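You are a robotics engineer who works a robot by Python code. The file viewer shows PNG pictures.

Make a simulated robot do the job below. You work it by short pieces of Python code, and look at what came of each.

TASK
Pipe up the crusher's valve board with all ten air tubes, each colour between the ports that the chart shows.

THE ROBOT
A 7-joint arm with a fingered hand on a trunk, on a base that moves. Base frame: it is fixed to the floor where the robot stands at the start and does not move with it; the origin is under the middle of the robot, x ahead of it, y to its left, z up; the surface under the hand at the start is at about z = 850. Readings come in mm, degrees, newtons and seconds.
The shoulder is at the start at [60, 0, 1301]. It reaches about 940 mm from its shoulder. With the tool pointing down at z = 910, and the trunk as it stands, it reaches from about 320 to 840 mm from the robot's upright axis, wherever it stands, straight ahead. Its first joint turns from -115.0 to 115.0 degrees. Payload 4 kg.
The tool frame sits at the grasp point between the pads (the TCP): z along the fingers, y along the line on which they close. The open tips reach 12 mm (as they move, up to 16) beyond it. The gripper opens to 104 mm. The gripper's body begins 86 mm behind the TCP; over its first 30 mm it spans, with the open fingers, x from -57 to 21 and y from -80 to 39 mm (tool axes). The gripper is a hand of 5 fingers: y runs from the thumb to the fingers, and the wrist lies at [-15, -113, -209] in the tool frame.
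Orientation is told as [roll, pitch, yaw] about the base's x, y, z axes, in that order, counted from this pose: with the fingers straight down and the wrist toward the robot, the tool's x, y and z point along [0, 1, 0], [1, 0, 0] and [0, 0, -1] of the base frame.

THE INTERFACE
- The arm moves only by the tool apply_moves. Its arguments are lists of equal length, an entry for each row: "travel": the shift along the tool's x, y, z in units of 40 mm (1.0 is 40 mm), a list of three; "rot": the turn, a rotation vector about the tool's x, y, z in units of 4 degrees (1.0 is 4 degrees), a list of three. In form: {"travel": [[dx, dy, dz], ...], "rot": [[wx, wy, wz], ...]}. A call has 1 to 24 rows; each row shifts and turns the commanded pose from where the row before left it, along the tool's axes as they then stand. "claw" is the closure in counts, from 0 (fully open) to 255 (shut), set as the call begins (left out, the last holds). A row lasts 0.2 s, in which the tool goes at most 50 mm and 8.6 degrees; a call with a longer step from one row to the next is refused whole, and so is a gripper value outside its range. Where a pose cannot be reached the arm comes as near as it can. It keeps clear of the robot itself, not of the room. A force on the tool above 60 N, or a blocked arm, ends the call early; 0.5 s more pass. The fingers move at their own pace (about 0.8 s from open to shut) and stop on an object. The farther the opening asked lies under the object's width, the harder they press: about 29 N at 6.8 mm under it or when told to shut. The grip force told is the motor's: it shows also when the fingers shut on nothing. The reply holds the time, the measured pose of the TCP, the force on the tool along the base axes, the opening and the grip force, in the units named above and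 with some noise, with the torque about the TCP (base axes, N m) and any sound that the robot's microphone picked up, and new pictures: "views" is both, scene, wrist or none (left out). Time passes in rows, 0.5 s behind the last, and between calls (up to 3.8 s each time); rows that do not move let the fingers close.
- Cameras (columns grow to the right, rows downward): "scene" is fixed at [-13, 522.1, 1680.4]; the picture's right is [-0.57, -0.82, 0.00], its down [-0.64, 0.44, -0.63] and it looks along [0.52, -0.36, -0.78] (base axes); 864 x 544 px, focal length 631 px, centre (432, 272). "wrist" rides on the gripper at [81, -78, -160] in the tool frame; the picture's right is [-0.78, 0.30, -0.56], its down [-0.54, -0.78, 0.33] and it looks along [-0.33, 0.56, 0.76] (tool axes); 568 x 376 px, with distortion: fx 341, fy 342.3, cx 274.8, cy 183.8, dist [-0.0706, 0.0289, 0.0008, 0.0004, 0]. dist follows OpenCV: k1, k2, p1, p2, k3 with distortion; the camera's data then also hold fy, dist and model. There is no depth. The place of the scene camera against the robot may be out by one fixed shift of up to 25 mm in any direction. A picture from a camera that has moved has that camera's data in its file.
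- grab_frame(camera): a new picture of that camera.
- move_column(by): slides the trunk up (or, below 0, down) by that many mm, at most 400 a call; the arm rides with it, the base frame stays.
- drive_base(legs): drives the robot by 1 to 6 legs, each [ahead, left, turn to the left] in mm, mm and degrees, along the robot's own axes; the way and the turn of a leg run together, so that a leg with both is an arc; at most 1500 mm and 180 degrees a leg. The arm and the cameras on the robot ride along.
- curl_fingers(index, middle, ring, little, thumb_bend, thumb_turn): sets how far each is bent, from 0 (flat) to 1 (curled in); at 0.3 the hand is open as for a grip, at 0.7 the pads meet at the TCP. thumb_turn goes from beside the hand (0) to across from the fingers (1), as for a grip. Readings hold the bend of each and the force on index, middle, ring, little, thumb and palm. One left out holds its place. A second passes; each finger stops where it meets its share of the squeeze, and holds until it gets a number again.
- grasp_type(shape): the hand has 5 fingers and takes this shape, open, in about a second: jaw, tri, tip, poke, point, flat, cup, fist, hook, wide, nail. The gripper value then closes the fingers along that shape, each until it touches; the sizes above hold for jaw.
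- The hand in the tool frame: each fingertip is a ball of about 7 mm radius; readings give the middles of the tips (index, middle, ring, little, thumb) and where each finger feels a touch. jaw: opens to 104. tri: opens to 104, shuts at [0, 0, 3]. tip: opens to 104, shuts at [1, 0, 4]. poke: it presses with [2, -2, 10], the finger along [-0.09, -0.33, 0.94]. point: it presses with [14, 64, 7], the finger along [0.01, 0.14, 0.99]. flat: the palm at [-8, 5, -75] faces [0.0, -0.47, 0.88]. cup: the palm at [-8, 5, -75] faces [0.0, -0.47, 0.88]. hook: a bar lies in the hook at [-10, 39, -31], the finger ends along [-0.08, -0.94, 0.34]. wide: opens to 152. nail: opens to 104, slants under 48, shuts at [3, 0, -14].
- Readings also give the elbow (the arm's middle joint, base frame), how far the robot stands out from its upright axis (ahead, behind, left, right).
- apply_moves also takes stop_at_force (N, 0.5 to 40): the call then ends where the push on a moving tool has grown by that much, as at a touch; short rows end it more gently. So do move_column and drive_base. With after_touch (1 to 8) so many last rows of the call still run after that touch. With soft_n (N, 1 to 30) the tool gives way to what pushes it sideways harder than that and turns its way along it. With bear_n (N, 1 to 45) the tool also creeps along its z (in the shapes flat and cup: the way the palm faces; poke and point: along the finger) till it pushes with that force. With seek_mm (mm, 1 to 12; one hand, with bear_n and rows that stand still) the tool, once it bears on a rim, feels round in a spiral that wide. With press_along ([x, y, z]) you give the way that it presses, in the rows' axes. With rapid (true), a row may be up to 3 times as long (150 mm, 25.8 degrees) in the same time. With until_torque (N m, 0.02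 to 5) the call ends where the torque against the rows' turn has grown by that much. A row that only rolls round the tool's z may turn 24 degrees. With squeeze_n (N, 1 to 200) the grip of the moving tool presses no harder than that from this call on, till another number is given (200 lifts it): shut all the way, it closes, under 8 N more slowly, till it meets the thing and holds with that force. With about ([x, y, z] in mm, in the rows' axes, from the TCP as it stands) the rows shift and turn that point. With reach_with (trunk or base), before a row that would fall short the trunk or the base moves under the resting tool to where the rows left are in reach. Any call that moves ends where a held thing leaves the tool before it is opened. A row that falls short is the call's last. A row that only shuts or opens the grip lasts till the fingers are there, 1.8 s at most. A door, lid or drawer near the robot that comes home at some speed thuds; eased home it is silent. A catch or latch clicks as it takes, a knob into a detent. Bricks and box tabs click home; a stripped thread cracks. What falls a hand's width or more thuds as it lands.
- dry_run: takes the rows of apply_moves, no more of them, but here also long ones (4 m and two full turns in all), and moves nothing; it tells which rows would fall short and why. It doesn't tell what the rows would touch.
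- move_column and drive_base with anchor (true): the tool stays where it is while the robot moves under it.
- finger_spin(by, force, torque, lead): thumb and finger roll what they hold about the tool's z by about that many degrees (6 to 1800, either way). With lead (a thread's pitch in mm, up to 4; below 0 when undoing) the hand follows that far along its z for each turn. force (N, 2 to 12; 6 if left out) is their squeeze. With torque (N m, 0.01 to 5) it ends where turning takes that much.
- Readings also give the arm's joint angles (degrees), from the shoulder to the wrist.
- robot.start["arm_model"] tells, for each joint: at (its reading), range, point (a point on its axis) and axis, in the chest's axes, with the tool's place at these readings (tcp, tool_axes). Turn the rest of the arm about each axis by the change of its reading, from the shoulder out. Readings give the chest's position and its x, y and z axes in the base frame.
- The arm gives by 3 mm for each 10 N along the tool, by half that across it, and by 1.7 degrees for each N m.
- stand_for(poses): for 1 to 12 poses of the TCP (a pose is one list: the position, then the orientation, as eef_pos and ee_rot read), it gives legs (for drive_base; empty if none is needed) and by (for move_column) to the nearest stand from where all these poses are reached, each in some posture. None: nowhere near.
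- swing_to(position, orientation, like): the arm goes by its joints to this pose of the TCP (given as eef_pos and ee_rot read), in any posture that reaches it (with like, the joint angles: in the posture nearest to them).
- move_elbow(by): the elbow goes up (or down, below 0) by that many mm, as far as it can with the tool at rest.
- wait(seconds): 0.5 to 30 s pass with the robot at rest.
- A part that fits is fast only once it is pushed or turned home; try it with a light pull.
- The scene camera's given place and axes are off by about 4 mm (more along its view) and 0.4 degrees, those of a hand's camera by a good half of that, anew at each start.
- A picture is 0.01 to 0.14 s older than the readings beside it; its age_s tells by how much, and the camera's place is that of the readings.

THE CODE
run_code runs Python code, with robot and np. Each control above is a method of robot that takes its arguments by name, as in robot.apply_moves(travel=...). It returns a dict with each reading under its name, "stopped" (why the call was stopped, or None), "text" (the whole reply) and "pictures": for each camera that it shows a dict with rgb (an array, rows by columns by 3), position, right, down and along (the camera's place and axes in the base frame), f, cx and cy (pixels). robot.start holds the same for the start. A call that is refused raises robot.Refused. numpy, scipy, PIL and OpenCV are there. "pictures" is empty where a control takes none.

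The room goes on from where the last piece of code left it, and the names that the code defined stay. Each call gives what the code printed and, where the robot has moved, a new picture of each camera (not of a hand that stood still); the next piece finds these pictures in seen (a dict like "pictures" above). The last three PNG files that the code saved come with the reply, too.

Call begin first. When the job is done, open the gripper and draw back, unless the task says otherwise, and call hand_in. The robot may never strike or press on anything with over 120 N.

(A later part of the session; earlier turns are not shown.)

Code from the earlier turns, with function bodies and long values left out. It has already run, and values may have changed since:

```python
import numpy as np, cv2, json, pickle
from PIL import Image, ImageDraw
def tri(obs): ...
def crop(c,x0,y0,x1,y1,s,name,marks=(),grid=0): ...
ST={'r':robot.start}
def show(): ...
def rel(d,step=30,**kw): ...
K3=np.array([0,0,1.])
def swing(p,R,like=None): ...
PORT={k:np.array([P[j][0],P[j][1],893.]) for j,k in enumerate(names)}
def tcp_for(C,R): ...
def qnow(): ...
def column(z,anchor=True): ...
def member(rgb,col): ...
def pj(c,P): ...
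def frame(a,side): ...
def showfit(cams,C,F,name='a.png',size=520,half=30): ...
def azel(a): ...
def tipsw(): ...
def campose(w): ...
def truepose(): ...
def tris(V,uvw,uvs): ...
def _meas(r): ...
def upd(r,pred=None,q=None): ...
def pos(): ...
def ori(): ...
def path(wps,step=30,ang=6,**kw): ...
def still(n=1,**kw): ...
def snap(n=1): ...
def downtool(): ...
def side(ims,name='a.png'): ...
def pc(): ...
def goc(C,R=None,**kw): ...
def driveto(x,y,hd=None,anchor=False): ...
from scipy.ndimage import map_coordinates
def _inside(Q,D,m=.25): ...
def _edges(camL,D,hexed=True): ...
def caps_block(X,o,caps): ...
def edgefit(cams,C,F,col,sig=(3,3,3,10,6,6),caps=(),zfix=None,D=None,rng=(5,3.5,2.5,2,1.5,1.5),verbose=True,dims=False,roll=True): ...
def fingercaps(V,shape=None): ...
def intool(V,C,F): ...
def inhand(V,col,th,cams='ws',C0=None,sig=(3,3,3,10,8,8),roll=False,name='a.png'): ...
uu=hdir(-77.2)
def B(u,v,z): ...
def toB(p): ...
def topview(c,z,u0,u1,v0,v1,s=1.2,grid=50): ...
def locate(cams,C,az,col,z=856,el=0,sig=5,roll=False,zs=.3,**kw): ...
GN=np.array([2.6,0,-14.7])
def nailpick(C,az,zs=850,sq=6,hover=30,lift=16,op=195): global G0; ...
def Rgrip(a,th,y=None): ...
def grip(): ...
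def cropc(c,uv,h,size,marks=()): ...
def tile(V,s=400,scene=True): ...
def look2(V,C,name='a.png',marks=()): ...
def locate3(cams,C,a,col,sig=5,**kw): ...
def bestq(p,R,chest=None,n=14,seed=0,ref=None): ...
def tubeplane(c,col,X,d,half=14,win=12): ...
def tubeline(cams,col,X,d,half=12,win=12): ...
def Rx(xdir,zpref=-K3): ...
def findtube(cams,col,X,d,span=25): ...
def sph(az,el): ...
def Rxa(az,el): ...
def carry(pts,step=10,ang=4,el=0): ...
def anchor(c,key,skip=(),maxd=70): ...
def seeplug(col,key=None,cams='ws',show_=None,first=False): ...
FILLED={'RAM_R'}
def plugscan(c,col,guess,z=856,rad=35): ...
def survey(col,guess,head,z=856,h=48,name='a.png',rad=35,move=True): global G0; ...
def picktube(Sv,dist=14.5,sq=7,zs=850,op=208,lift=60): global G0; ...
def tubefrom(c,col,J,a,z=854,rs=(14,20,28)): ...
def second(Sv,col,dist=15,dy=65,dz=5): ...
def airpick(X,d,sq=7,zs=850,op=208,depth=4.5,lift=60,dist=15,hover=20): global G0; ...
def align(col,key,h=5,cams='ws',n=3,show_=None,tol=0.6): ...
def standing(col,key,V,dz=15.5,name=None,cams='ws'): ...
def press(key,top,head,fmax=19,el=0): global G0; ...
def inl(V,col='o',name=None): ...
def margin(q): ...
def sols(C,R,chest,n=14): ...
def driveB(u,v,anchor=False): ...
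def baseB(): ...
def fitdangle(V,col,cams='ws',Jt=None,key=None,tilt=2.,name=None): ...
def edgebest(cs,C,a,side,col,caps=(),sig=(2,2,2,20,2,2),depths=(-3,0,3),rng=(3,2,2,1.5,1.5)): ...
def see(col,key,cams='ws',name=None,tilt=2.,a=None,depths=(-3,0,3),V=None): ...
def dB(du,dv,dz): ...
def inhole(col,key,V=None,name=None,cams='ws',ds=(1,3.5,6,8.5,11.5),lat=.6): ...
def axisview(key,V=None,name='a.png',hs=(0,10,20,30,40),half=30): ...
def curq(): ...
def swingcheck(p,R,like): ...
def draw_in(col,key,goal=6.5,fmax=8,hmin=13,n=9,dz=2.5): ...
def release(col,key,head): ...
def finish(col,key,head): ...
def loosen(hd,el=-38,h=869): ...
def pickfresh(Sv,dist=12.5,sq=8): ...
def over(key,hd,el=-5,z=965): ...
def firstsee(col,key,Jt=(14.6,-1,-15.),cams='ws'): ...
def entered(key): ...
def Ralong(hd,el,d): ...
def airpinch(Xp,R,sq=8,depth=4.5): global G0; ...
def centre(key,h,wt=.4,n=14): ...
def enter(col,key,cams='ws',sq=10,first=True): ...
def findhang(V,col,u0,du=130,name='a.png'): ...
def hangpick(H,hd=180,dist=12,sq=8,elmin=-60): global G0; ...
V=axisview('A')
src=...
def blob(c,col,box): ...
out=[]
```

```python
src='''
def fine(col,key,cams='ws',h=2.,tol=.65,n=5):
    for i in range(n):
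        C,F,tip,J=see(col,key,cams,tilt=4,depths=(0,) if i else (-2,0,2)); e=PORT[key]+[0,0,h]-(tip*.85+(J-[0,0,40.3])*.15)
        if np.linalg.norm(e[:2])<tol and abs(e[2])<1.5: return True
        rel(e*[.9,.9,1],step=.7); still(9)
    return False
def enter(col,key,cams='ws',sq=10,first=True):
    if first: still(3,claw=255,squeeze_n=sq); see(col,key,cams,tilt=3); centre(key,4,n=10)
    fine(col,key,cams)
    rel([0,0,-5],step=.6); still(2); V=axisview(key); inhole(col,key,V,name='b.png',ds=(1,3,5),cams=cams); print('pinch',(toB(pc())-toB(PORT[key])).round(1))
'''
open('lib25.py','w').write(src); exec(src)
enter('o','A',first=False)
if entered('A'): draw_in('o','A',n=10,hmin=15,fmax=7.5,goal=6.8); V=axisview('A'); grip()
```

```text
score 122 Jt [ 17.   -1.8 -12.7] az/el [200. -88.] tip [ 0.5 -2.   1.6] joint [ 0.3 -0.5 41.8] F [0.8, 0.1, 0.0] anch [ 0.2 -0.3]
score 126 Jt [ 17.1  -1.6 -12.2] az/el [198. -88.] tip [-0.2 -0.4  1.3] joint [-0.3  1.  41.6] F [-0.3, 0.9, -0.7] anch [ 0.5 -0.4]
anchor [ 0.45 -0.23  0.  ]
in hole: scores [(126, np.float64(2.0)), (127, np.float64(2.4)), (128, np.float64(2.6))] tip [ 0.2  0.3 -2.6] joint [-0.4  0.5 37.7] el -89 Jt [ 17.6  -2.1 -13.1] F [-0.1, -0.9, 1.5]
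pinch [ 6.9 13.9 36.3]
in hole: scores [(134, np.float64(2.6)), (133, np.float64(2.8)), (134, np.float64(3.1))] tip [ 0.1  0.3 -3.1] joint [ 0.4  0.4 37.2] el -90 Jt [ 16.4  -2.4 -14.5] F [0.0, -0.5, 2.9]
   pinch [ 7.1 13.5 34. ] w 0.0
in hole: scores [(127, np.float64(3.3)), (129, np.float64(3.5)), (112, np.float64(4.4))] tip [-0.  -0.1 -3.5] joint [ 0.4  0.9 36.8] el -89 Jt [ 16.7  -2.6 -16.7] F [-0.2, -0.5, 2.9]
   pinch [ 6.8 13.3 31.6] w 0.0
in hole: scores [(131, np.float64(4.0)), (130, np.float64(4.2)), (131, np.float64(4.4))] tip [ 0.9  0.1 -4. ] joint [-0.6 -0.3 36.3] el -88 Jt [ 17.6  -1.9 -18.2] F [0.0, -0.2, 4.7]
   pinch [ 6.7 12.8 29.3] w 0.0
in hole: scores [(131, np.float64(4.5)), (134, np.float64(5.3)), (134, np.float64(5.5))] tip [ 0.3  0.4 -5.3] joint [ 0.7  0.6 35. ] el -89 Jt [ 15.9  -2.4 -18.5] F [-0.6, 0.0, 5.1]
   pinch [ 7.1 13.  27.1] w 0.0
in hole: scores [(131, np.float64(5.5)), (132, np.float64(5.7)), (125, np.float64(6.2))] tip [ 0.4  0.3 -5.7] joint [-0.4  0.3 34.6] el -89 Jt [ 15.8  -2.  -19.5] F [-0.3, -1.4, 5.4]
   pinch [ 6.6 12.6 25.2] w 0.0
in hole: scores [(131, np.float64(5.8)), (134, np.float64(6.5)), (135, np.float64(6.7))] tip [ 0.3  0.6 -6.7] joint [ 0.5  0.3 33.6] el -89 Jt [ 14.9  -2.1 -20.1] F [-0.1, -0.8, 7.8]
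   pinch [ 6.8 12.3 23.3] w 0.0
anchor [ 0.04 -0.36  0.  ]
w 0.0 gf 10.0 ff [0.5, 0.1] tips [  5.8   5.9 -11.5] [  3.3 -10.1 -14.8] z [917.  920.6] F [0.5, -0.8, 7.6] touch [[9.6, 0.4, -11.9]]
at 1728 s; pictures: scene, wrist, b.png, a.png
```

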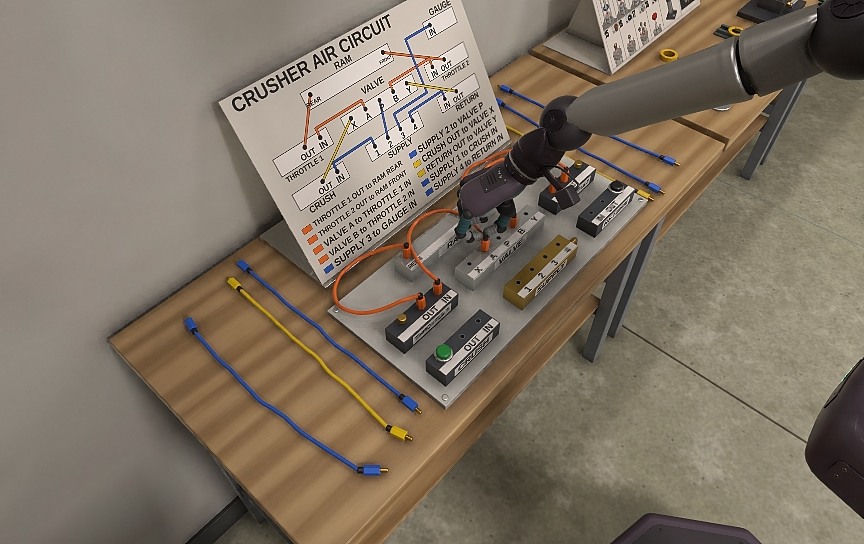

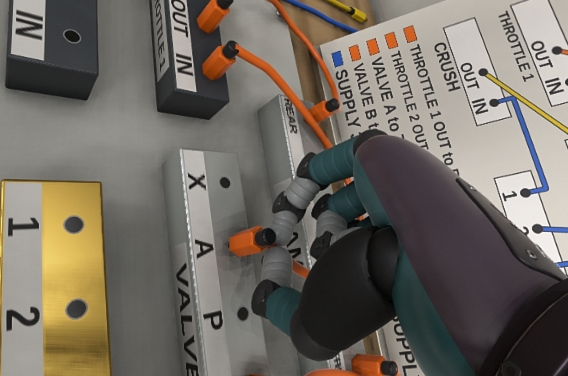

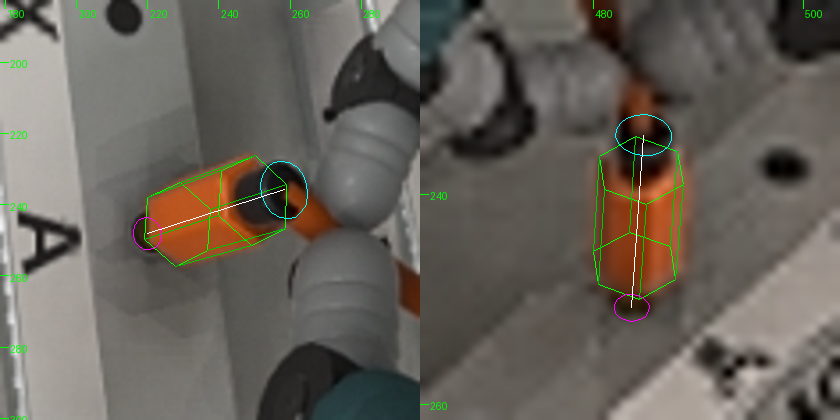

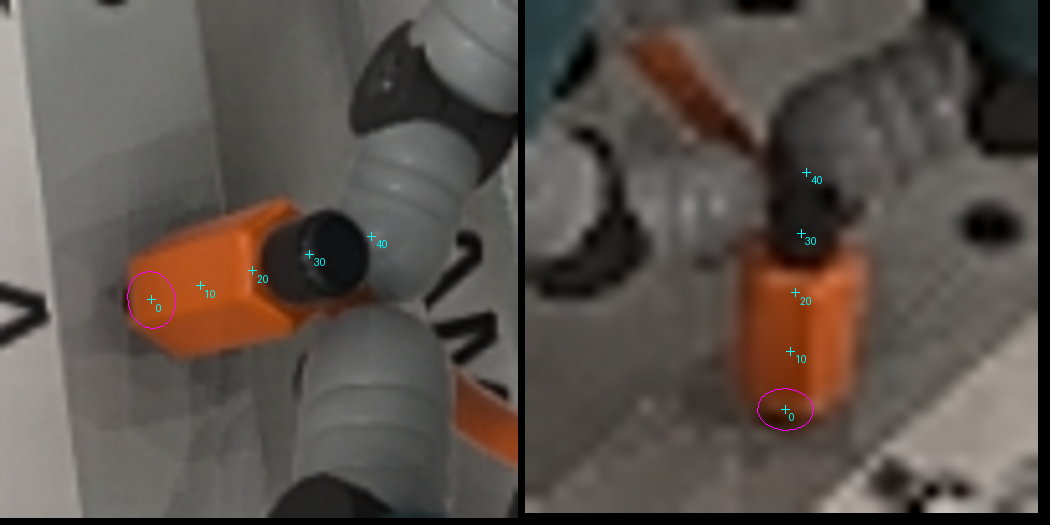

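```python
print(sorted(FILLED)); still(1); grip()
if 'A' not in FILLED and ST['r']['gripper_width']<3:
    C,F,tip,J=inhole('o','A',ds=(5,7))
    if tip[2]<888.5: finish('o','A',158)
```

```text
['B', 'RAM_F', 'RAM_R', 'T1I', 'T1O', 'T2I', 'T2O']
w 0.0 gf 10.0 ff [0.5, 0.1] tips [  5.8   5.9 -11.5] [  3.3 -10.1 -14.8] z [917.  920.6] F [0.4, 0.4, 7.4] touch [[9.9, -0.4, -12.0]]
in hole: scores [(131, np.float64(5.4)), (132, np.float64(6.1))] tip [ 0.3  0.4 -6.1] joint [ 0.5 -0.  34.2] el -89 Jt [ 15.1  -2.2 -20.7] F [0.4, -0.5, 6.6]
standing score 130 centre [ 0.3  -0.   15.85] top [ 0.34 -0.41 34.35] az/el [ 18.1 -88.7]
NOTE: heard: snap
F [-2.3, 2.1, 16.9] z 35.47951161131698
SNAP
standing score 130 centre [ 0.86  0.59 10.63] top [ 1.63  0.51 29.12] az/el [ 96.7 -87.6]
['A', 'B', 'RAM_F', 'RAM_R', 'T1I', 'T1O', 'T2I', 'T2O']
at 1747 s; pictures: scene, wrist, a.png, b.png
```

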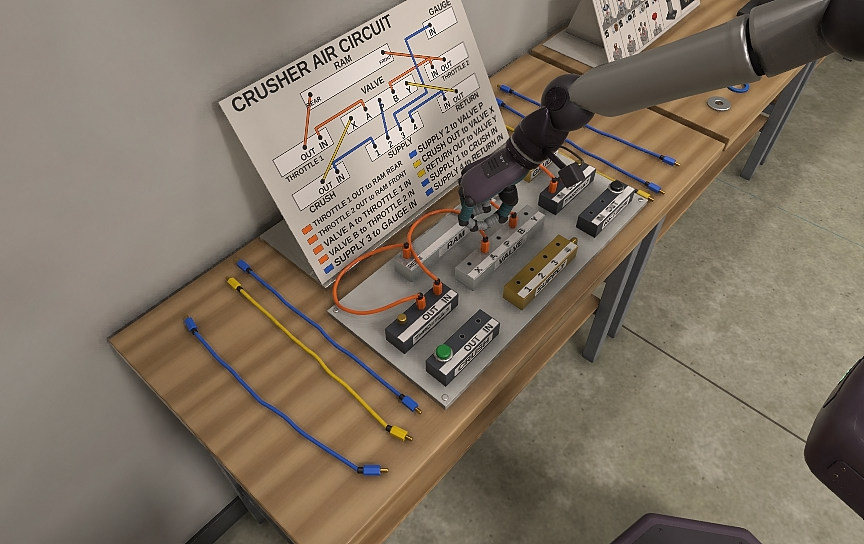

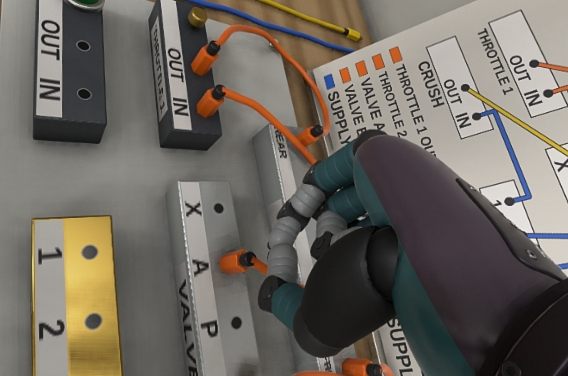

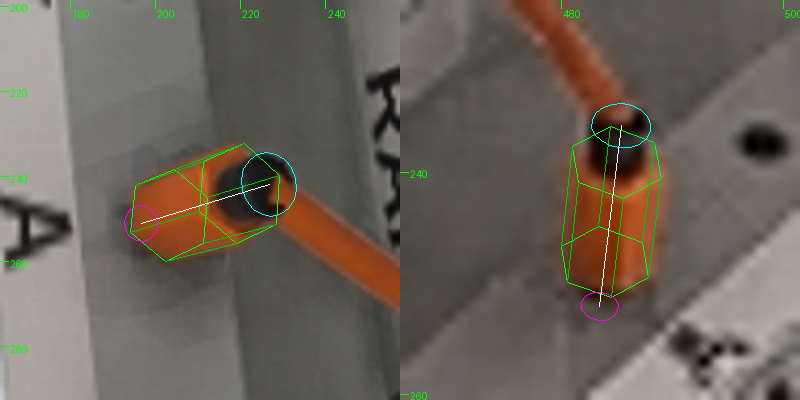

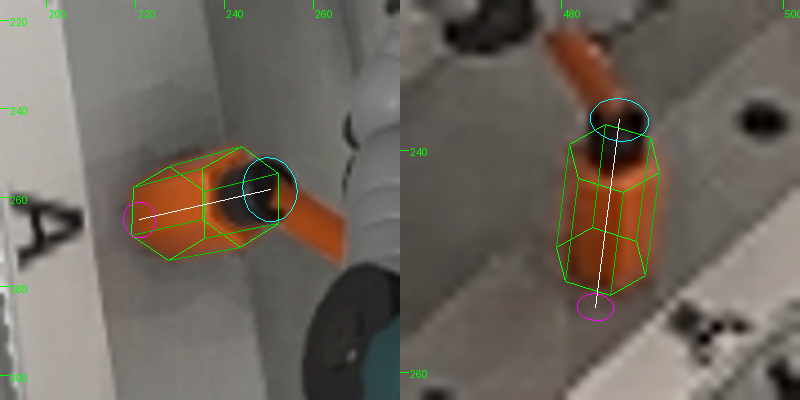

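```python
G0=GN.copy(); carry([(-40,-10,1020,160,0),(-200,-80,1020,190,0)],step=22); still(1,claw=205,squeeze_n=200); driveB(-200,-620)
carry([(-345,-70,950,195,0)],step=22); Sv=survey('y',B(-343,-105,856),195,rad=20); show(); print([toB(t).round(1) for t in Sv['tp']])
Image.fromarray((member(Sv['V']['w']['rgb'],'y')*255).astype(np.uint8)).save('b.png')
```

```text
base [-133.6   72.     0.5] chest [-134.2, 71.3, 1318.1]
score 91 plug [-350.27 -106.37  856.01] az [208.   -0.4] joint [-355.12  -88.52  856.15] tube heading 187 fold 21
t 1756.0 p [366.6, 324.3, 889.0] rpy [-0.1, 0.4, 105.2] F [-0.1, 0.4, 0.5] T [0.0, -0.02, -0.05] w 21.0 gf 0.1 ff [0.0, 0.1, 0.0, 0.1, 0.0, 0.0] q [14.4, 90.3, 51.0, 76.0, -30.8, 35.5, -83.4]
[array([-353.8,  -74.6,  854.5]), array([-353.1,  -68.6,  854.5]), array([-352.3,  -60.7,  854.5])]
at 1756 s; pictures: scene, wrist, a.png, b.png
```

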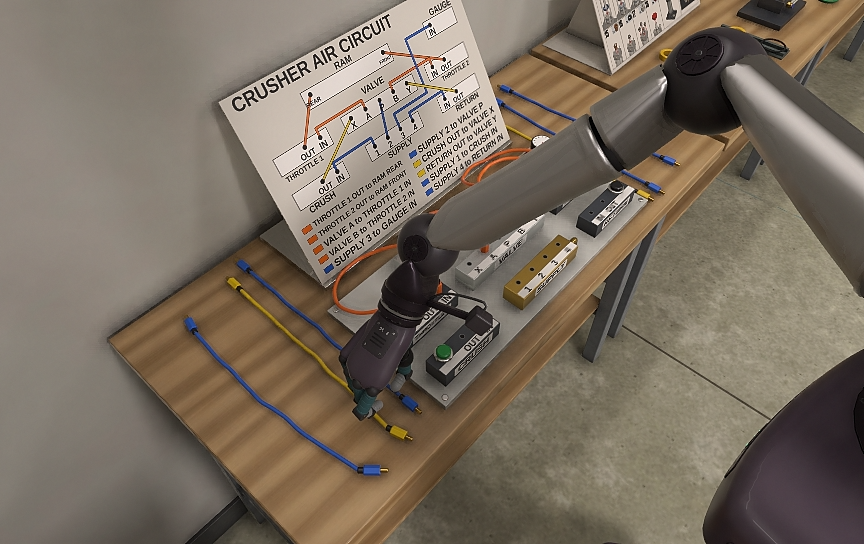

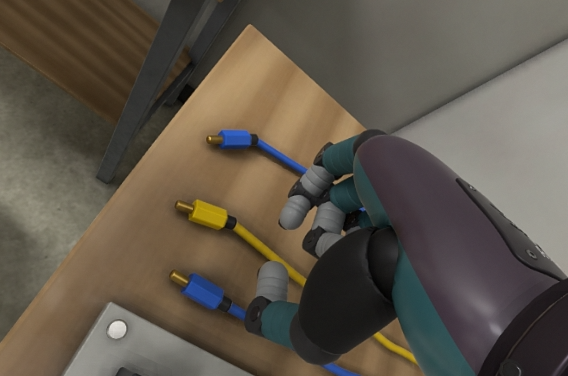

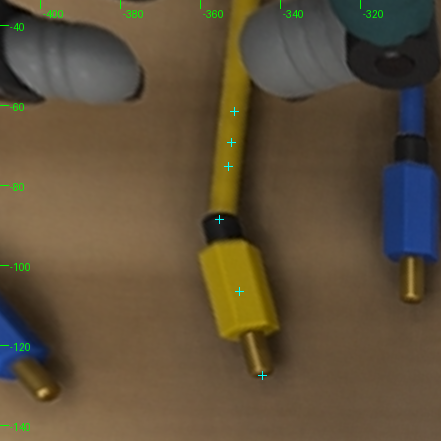

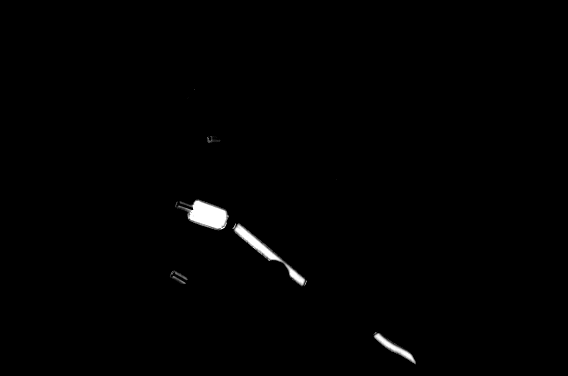

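```python
picktube(Sv,dist=42,sq=6,lift=6); p=toB(pc()); carry([(p[0]-28,p[1],868,193,0)],step=6); rel([0,0,-11],step=2,stop_at_force=2); still(4,claw=205); rel([0,0,25],step=8); still(1,squeeze_n=200)
Sv=survey('y',B(-378,-105,856),193,rad=22); print([toB(t).round(1) for t in Sv['tp']])
```

```text
STOPPED: stopped in row 8: the force on the tool changed by as much as was asked; the commanded pose now lies on the ro
w 19.7 gf 0.1 ff [0.0, 0.8] tips [  3.6  17.5 -14.1] [  1.7 -17.8 -14.8] z [857.6 858.3] F [0.3, -0.6, 3.8] touch [[0.2, -16.6, -7.2]]
w 0.0 gf 6.2 ff [1.5, 0.0] tips [  3.9   4.9 -13.5] [  3.4 -10.7 -13.9] z [857.5 857.9] F [0.5, 0.0, 1.9] touch [[8.3, 9.5, -6.0]]
w 0.0 gf 5.7 ff [0.0, 0.1] tips [  3.9   4.9 -13.5] [  3.4 -10.7 -13.9] z [866.  866.4] F [0.3, 0.0, -0.2] touch None
score 93 plug [-366.8  -101.9   856.02] az [239.5  -1.2] joint [-380.26  -89.21  856.4 ] tube heading 188 fold 51
[array([-378.6,  -75.3,  854.5]), array([-378.1,  -69.3,  854.5]), array([-377.5,  -61.4,  854.5])]
at 1774 s; pictures: scene, wrist, a.png
```

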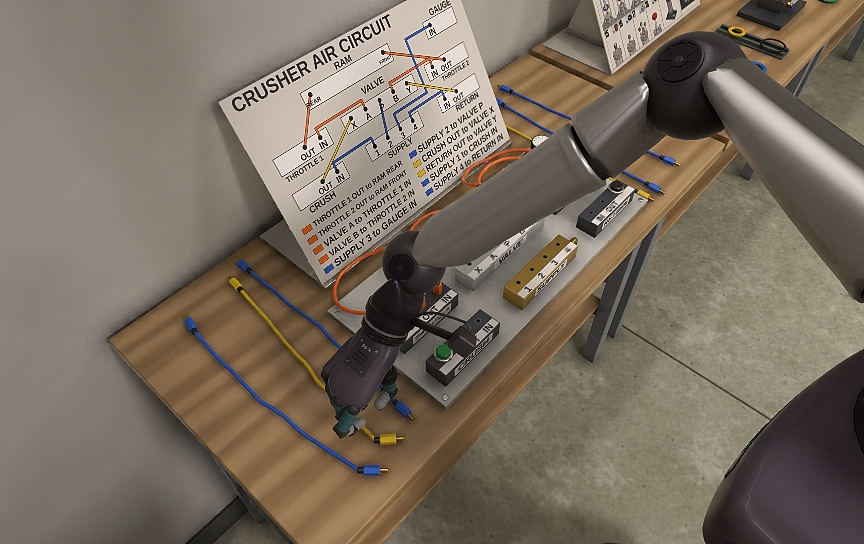

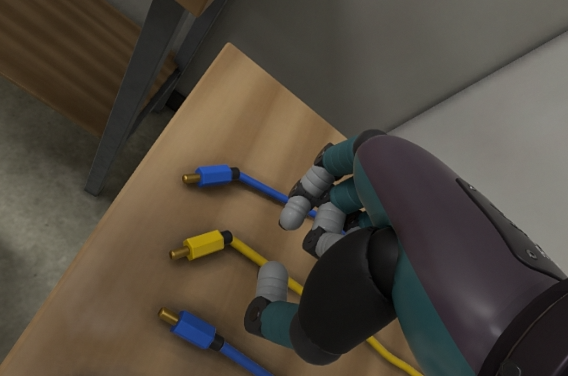

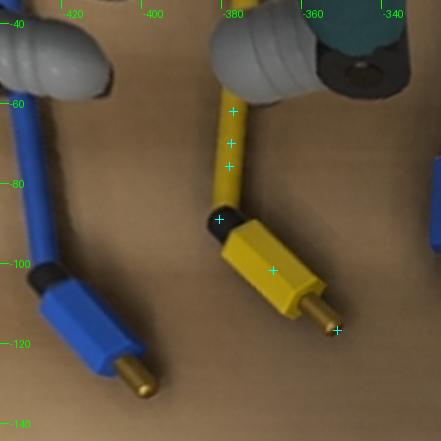

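```python
picktube(Sv,dist=12.5,sq=8,lift=55); still(4); grip(); V=snap(); crop(V['w'],180,170,340,300,4,'a.png');
```

```text
STOPPED: stopped in row 8: the force on the tool changed by as much as was asked; the commanded pose now lies on the ro
w 19.0 gf 0.1 ff [4.0, 0.1] tips [  3.   16.8 -14.9] [  2.2 -17.2 -15.5] z [857.4 858.1] F [-1.9, 0.5, 4.6] touch [[5.4, 12.9, -7.5]]
w 0.0 gf 8.5 ff [2.5, 0.4] tips [  4.8   2.7 -14.8] [  3.3 -13.3 -15.3] z [857.7 858.2] F [0.1, -0.1, 3.5] touch [[10.0, 6.4, -6.9], [-0.7, -8.8, -7.5]]
w 0.0 gf 8.2 ff [0.0, 0.0] tips [  5.1   3.3 -13.1] [  3.3 -13.3 -15.3] z [865.4 867.7] F [0.7, 0.1, 0.4] touch None
w 0.0 gf 7.6 ff [0.0, 0.0] tips [  5.1   3.3 -13.1] [  3.1 -12.5 -14. ] z [920.4 921.4] F [-0.1, 0.0, -0.4] touch None
at 1787 s; pictures: scene, wrist, a.png
```

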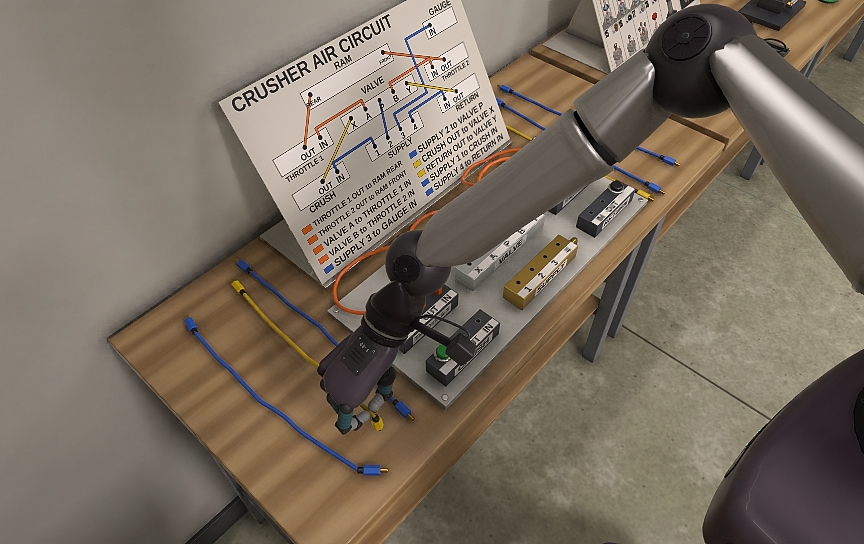

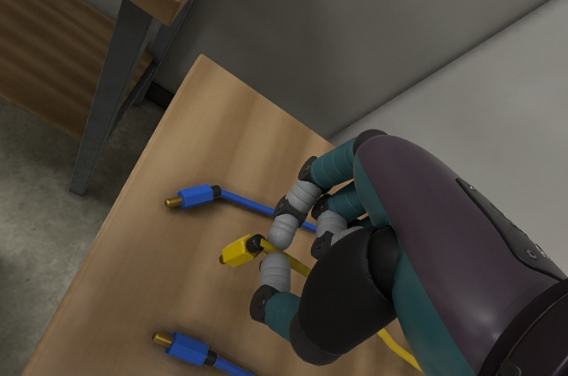

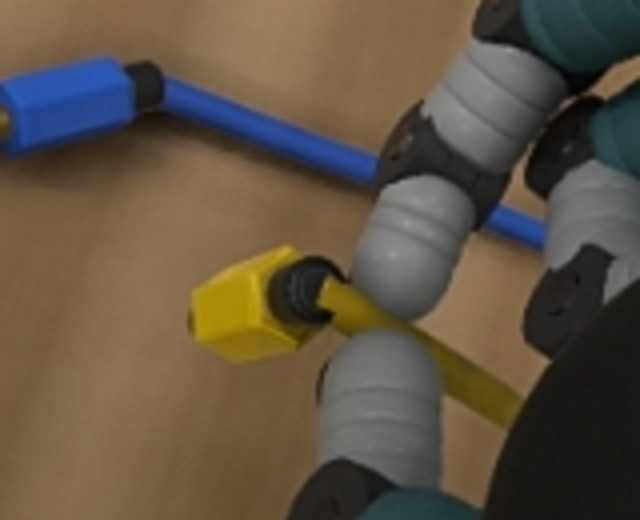

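```python
carry([(-380,-100,1000,192,-10),(-382,-150,1120,193,-10),(-382,-190,1230,193,-10)],step=14); still(2); grip()
driveB(-200,-650); driveB(-60,-650); print(toB(pc()))
carry([(-170,-280,1170,175,-10),(-100,-275,1080,152,-5)],step=14); still(2); grip()
carry([(-100,-240,1010,145,-5),(-85,-100,990,135,-5),over('X',132)],step=9); r=upd(robot.move_elbow(by=-40)); firstsee('y','X',(16,-3,-17))
```

```text
w 0.0 gf 8.3 ff [0.1, 0.1] tips [  5.1   3.3 -13.1] [  3.7 -12.8 -14.7] z [1231.4 1233.1] F [-0.3, 0.0, -1.6] touch None
base [-172.1   58.9    0.7] chest [-169.3, 58.5, 1318.2]
base [-136.5  -73.9    0.6] chest [-134.4, -72.6, 1317.0]
[-239.57 -222.09 1230.08]
w 0.0 gf 7.8 ff [0.1, 0.0] tips [  5.1   3.3 -13.1] [  3.7 -12.8 -14.7] z [1082.1 1083.9] F [0.4, 0.3, -0.1] touch None
anchor [ 1.48 -1.65  0.  ]
score 106 Jt [ 16.64  -2.69 -15.35] az/el [186.8 -85.4] tip-port(uvz) [ 0.2  -4.25 33.48] joint [ 0.54 -1.07 73.65]
score 105 Jt [ 17.2  -3.2 -16.6] az/el [189. -88.] tip [ 0.2 -2.9 34.6] joint [ 0.3 -1.9 74.8] F [-0.9, 0.0, -0.7] anch [ 1.5 -1.6]
w 0.0 gf 8.2 ff [0.0, 0.0] tips [  5.1   3.3 -13.1] [  3.7 -12.8 -14.7] z [965.4 967.1] F [-0.9, 0.0, -0.7] touch None
q [19.3, 75.0, 41.5, 83.9, 81.0, -11.6, -143.3]
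at 1824 s; pictures: scene, wrist, a.png
```

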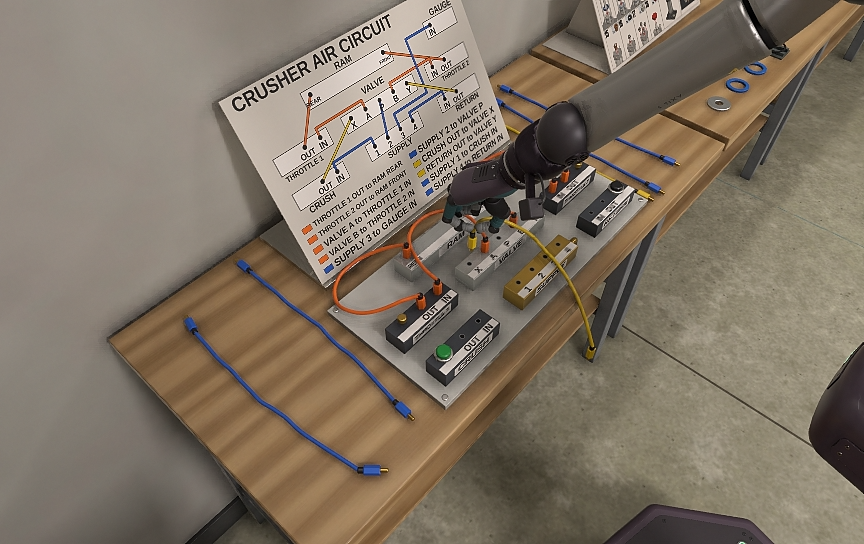

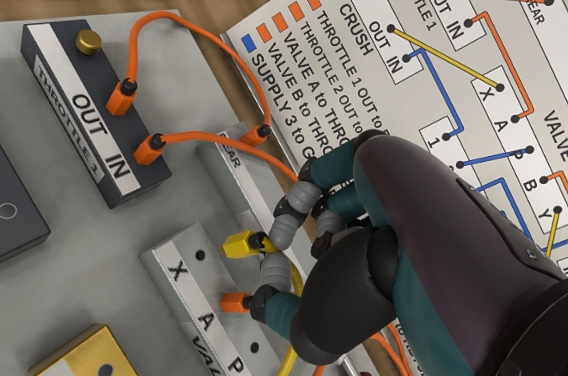

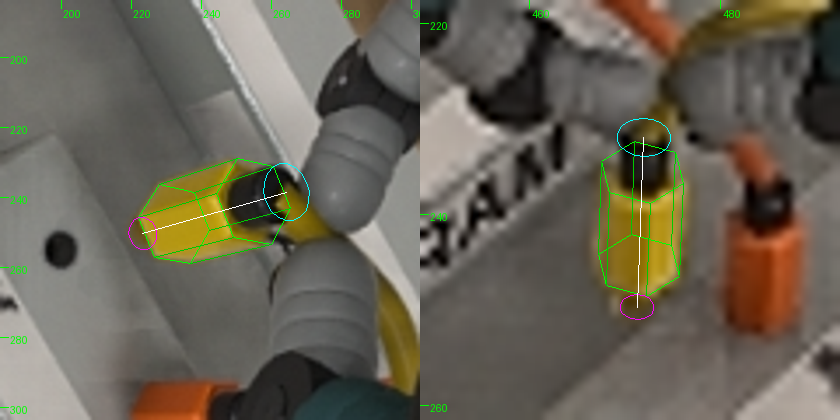

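```python
enter('y','X')
if entered('X'): draw_in('y','X',n=10,hmin=16,fmax=7.5,goal=6.8); V=axisview('X'); grip()
```

```text
score 106 Jt [ 17.   -2.7 -16.2] az/el [163. -89.] tip [-0.3 -2.1 34.1] joint [ 0.2 -1.3 74.4] F [-0.1, 0.6, 0.2] anch [ 1.5 -1.6]
score 113 Jt [ 15.7  -1.8 -14. ] az/el [103. -90.] tip [0.4 0.5 3.6] joint [ 0.6  0.5 43.9] F [-0.3, -0.6, -0.7] anch [ 0.2 -1.2]
score 105 Jt [ 15.5  -1.8 -15.4] az/el [ 48. -90.] tip [-0.6  0.4  3.2] joint [-0.4  0.1 43.5] F [-0.3, 0.6, -0.2] anch [-0.9 -1. ]
score 105 Jt [ 14.   -1.8 -13.8] az/el [162. -88.] tip [ 0.8 -1.   0.6] joint [ 1.5  0.2 40.8] F [-0.2, 0.0, -1.5] anch None
score 103 Jt [ 15.2  -1.9 -15. ] az/el [327. -90.] tip [-0.4  0.5  2.7] joint [-0.6  0.3 43. ] F [0.7, -0.3, 0.4] anch [-0.8 -0.7]
score 105 Jt [ 13.7  -1.5 -13.4] az/el [164. -88.] tip [-0.2 -0.2  0.6] joint [ 0.6  1.3 40.8] F [0.8, 0.1, 0.6] anch None
anchor [-0.56  0.05  0.  ]
in hole: scores [(123, np.float64(1.0)), (124, np.float64(2.0)), (125, np.float64(2.4))] tip [ 0.2  0.6 -2.4] joint [ 0.2  0.1 37.9] el -89 Jt [ 14.6  -2.3 -15.3] F [0.4, 0.3, 1.8]
pinch [10.1  7.7 34.2]
in hole: scores [(124, np.float64(2.9)), (126, np.float64(3.9)), (127, np.float64(4.3))] tip [ 0.5  0.1 -4.3] joint [ 1.2  0.7 35.9] el -89 Jt [ 14.2  -2.  -15.3] F [0.6, -0.5, 2.6]
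   pinch [10.2  7.7 31.8] w 0.0
in hole: scores [(122, np.float64(3.2)), (122, np.float64(3.7)), (97, np.float64(8.0))] tip [ 0.4  0.4 -3.2] joint [-0.8 -0.5 37.1] el -88 Jt [ 15.   -2.8 -18.3] F [0.0, 0.6, 4.3]
   pinch [ 9.2  7.3 29.6] w 0.0
in hole: scores [(121, np.float64(5.8)), (123, np.float64(6.1)), (124, np.float64(6.6))] tip [ 1.  -0.7 -6.6] joint [ 1.5  0.5 33.7] el -88 Jt [ 13.5  -1.4 -17. ] F [0.7, -0.2, 4.9]
   pinch [10.2  7.6 27.4] w 0.0
in hole: scores [(125, np.float64(6.1)), (124, np.float64(6.9)), (121, np.float64(7.3))] tip [ 0.1 -0.4 -6. ] joint [-1.4  0.5 34.2] el -88 Jt [ 13.9  -1.8 -19. ] F [-0.3, -0.8, 6.2]
   pinch [ 8.9  7.2 25.3] w 0.0
in hole: scores [(124, np.float64(6.7)), (124, np.float64(7.1)), (126, np.float64(7.7))] tip [ 1.2  0.9 -7.6] joint [-0.3 -0.4 32.6] el -87 Jt [ 14.2  -2.4 -19.7] F [0.4, -0.3, 8.6]
   pinch [ 9.9  7.  23.3] w 0.0
anchor None
w 0.0 gf 9.6 ff [0.4, 0.1] tips [  3.8   3.5 -14. ] [  3.2 -12.5 -15.3] z [919.7 920.9] F [0.2, 0.0, 7.8] touch [[9.3, -0.9, -11.5]]
at 1857 s; pictures: scene, wrist, b.png, a.png
```

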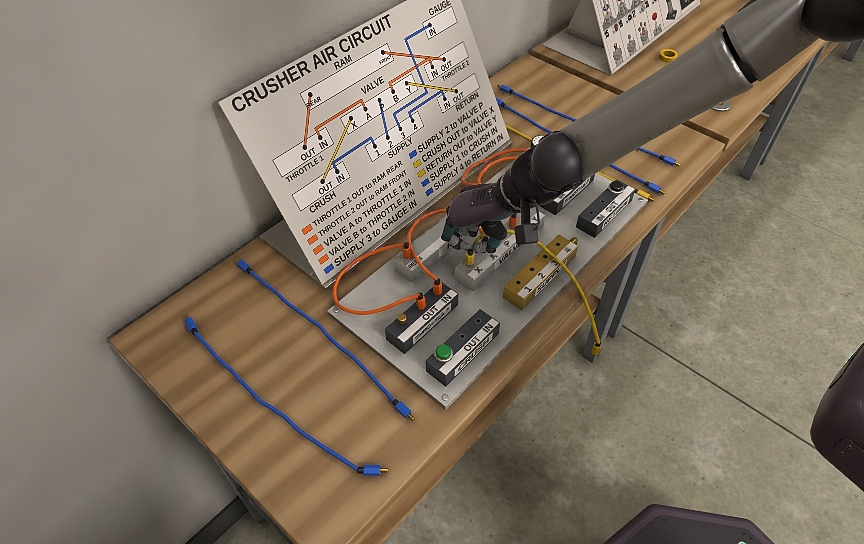

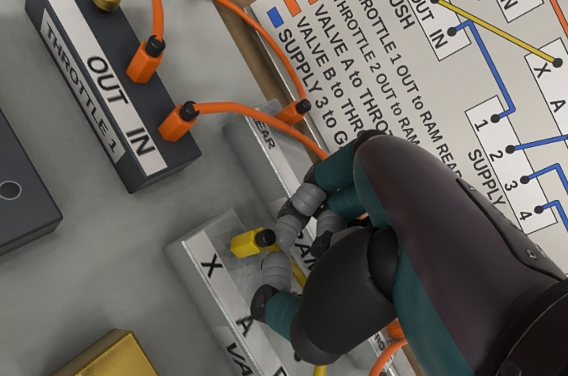

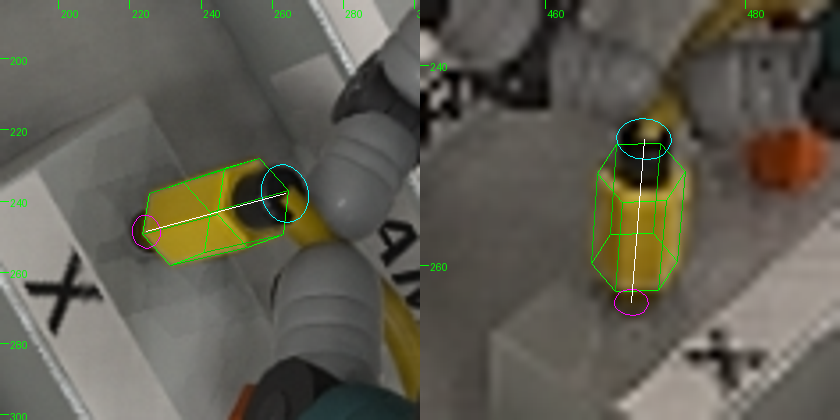

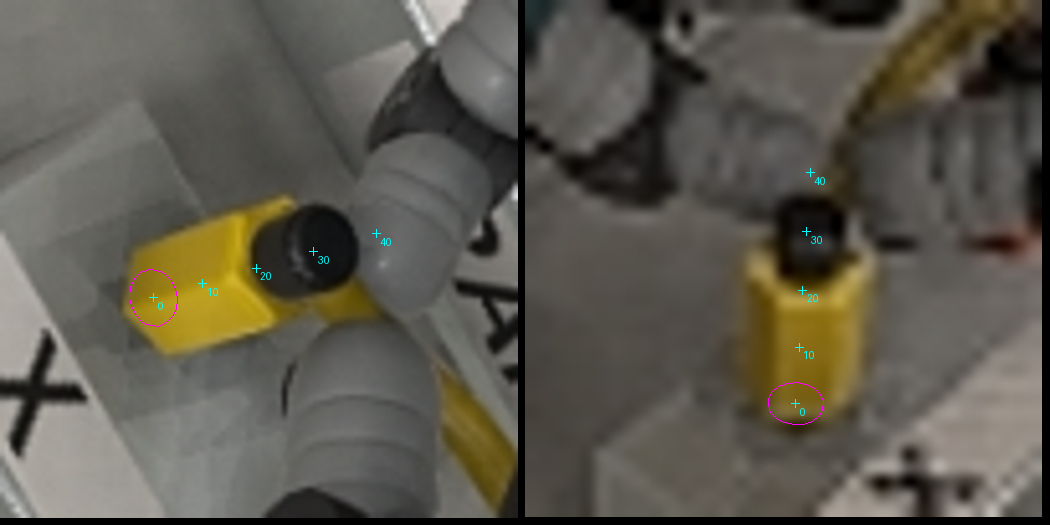

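```python
finish('y','X',132); show()
```

```text
standing score 104 centre [ 1.47 -0.   17.29] top [ 2.3  -0.13 35.77] az/el [ 93.9 -87.4]
NOTE: heard: snap
F [-2.0, -0.5, 16.0] z 34.45411979966252
SNAP
standing score 107 centre [ 0.54  0.03 11.85] top [ 0.85 -0.04 30.35] az/el [ 89.1 -89. ]
['A', 'B', 'RAM_F', 'RAM_R', 'T1I', 'T1O', 'T2I', 'T2O', 'X']
t 1877.1 p [499.9, 82.9, 936.3] rpy [-0.1, -0.1, 42.1] F [-0.6, -1.2, -0.3] T [0.04, 0.0, -0.03] w 0.0 gf 7.8 ff [0.1, 0.0, 0.1, 0.0, 0.1, 0.0] q [21.0, 79.5, 44.4, 81.3, 96.2, -11.5, -159.8]
at 1877 s; pictures: scene, wrist, a.png, b.png
```

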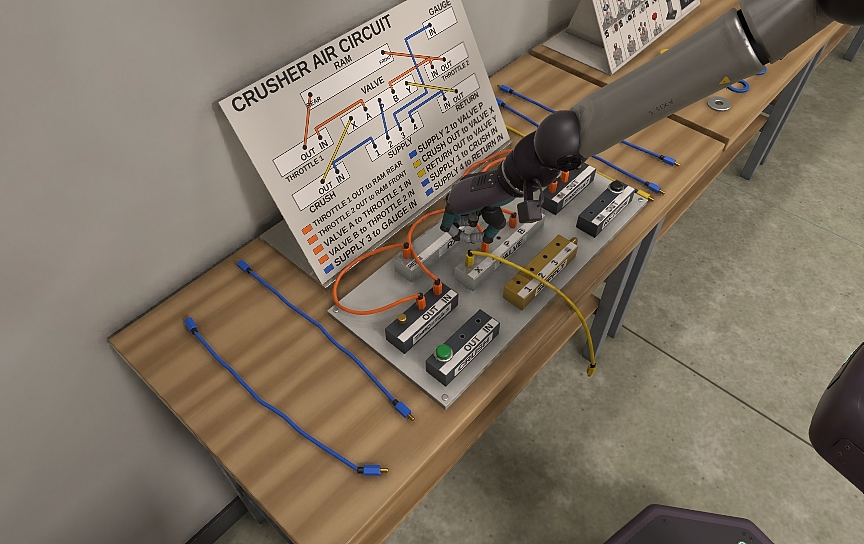

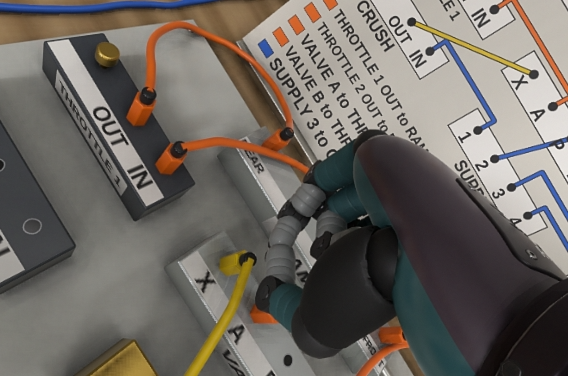

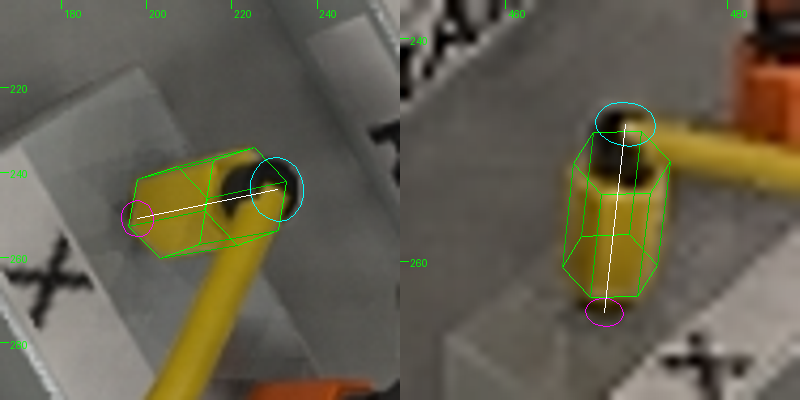

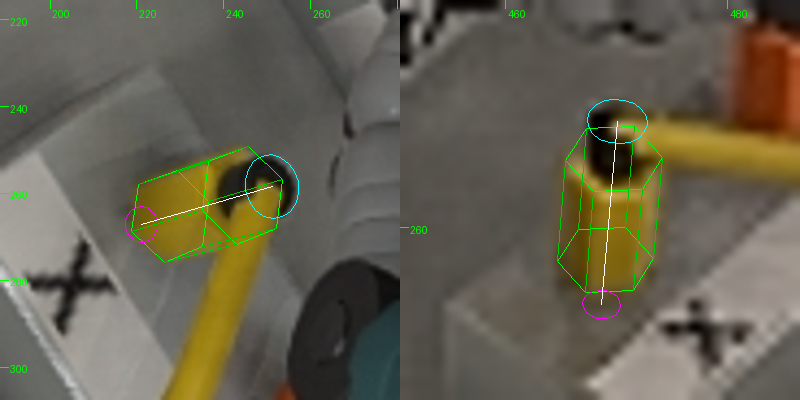

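```python
src='''
def tohang(u,col):
    global G0
    G0=GN.copy(); p=toB(pc()); rel(dB(0,-min(60,p[1]+100),1030-p[2]),step=20); still(1,claw=205,squeeze_n=200)
    R=Rxa(185,-10); pT=tcp_for(B(p[0]+20,-110,1030),R); q1=swingcheck(pT,R,[35,72,48,92,-20,32,-95]); swing(pT,R,q1)
    driveB(u-75,-700); column(1200); carry([(u-20,-215,935,200,-15)],step=20)
    if curq()[2]>66: upd(robot.move_elbow(by=110))
    still(4); V=snap(); show(); return findhang(V,col,u)
'''
open('lib26.py','w').write(src); exec(src)
H=tohang(15,'y')
```

```text
q1 [ 36.  69.  51.  96. -18.  29. -93.] err 0.0 min [ -97. -110. 1030.  132.  -10.] max [ -55.  -41. 1058.  185.   -0.]
base [-186.1  -87.5    0.4] chest [-185.3, -85.0, 1318.7]
t 1890.8 p [307.6, -28.9, 922.8] rpy [-15.2, 0.0, 109.7] F [0.1, 0.5, 0.2] T [-0.03, 0.0, -0.03] w 20.7 gf 0.0 ff [0.0, 0.1, 0.0, 0.0, 0.1, 0.0] q [50.2, 68.5, 57.2, 101.5, -21.1, 39.8, -111.1]
tube at [  -5.49 -156.75  851.86] az/el [208.4 -41.2] n [7, 7] res [-0. -0.] sv [1.26 0.63]
hang: blob 0.20 score 52 joint [   0.3 -177.8  846.2]
at 1891 s; pictures: scene, wrist, a.png
```

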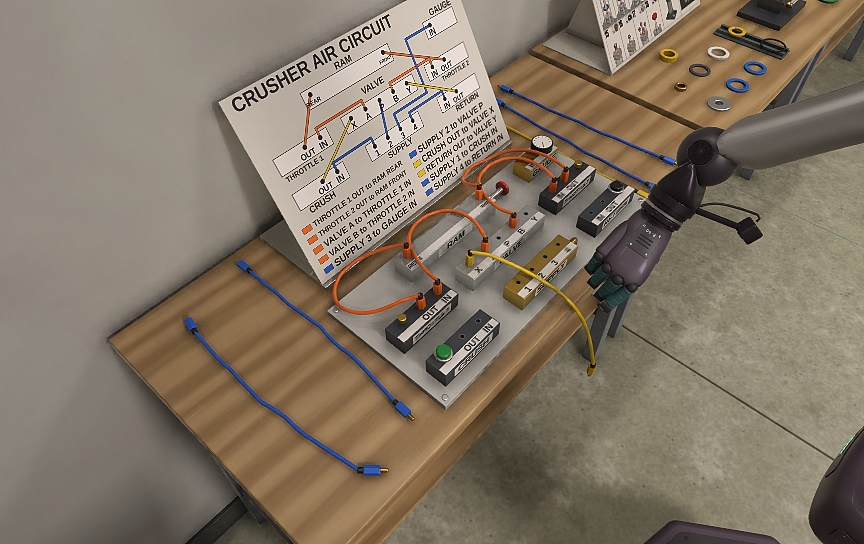

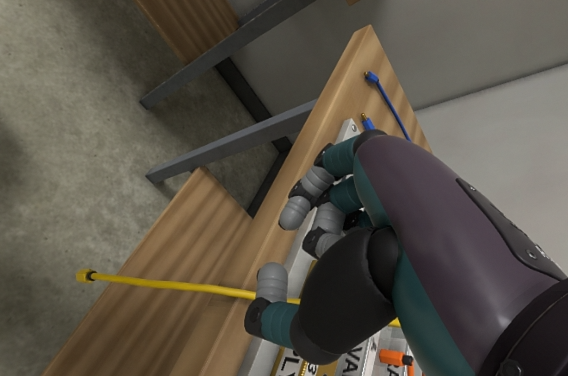

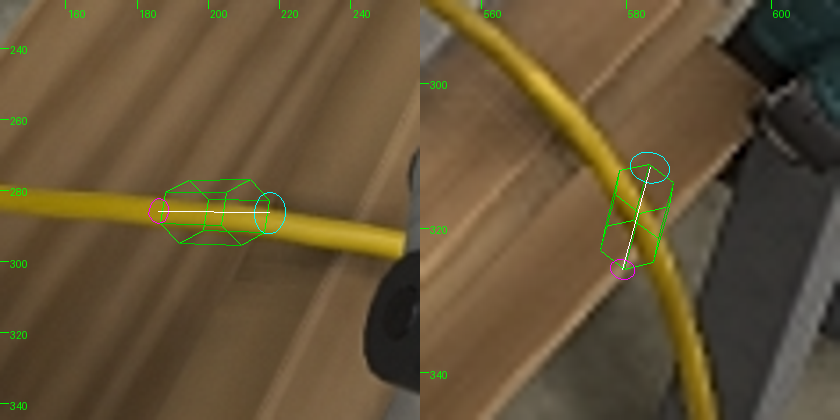

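```python
src='''
def findhang2(V,col,ps,pw,name='a.png'):
    J,e=tri([(V['s'],*ps),(V['w'],*pw)]); cs=[V['w'],V['s']]; print('tri',toB(J).round(1),e)
    C,F=edgebest(cs,J-K3*18.5,-K3,uu,col,sig=(3,3,3,25,4,4)); J=C-F[:,0]*18.5; sc=ST['score']
    best=None; ms=[cv2.GaussianBlur(member(c['rgb'],col),(0,0),1) for c in cs]; rr=np.arange(8,41,4.)
    for el in range(-90,11,4):
        for az in range(60,330,5):
            d=sph(az,el); Q=J-rr[:,None]*d; t=1
            for c,m in zip(cs,ms): uv=pj(c,Q); t=t*(map_coordinates(m,[uv[:,1],uv[:,0]],order=1)+.05)
            if best is None or t.sum()>best[0]: best=(t.sum(),d)
    X,d=tubeline(cs,col,J-best[1]*22,best[1],half=12,win=8)
    print('hang: score %.0f joint'%sc,toB(J).round(1),'off line %.1f'%np.linalg.norm(np.cross(J-X,d))); showfit(cs,C,F,name,size=420,half=50)
    return dict(J=J,X=X,d=d,V=V,col=col)
'''
open('lib27.py','w').write(src); exec(src)
H=findhang2(H['V'],'y',(592.7,364),(94,276))
```

```text
tri [  16.5 -215.6  708.8] [array([-0.3, -0.4]), array([-0.6, -0.6])]
tube at [  14.97 -210.46  730.86] az/el [210.5 -74. ] n [9] res [0.] sv [1.]
hang: score 75 joint [  16.9 -216.2  709.7] off line 0.1
at 1891 s; pictures: a.png
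```

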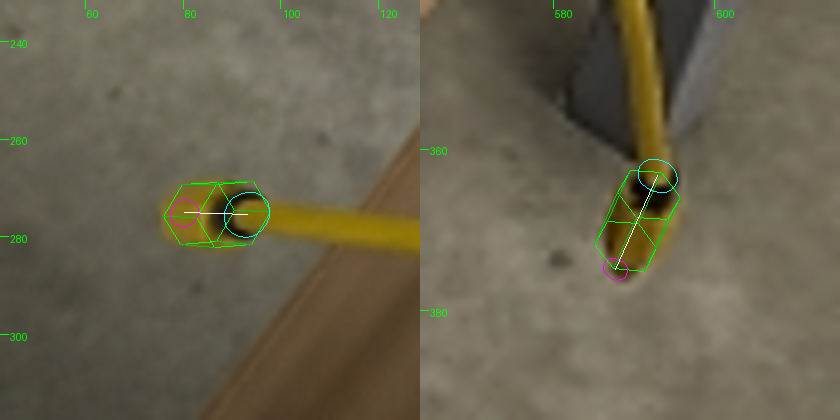

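```python
ok=hangpick(H,hd=182,dist=11.5); show()
```

```text
tube at [  15.58 -211.88  728.7 ] az/el [209.5 -74.3] n [9, 6] res [ 0. -0.] sv [1.4  0.19]
score 162 [  17.3 -216.4  709.8] moved [-0.1 -0.4  0.1]
err [ 0.4 -0.1 -0.1]
w 0.0 gf 8.2 ff [0.0, 0.0] tips [  8.1   3.9 -12.5] [  4.1 -11.5 -13.6] z [716.7 722.5] F [0.7, 0.5, 1.4] touch None
w 0.0 gf 8.2 ff [0.0, 0.0] tips [  8.1   3.9 -12.5] [  4.1 -11.5 -13.6] z [741.4 747.2] F [-0.5, 0.7, 0.2] touch None
t 1905.1 p [303.1, -52.5, 742.3] rpy [-60.0, 6.7, 95.8] F [0.1, 0.7, -0.3] T [0.01, 0.01, -0.02] w 0.0 gf 7.7 ff [0.0, 0.1, 0.1, 0.0, 0.1, 0.1] q [66.5, 105.6, 38.6, 104.2, -79.2, -18.7, -114.9]
at 1905 s; pictures: scene, wrist, b.png, a.png
```

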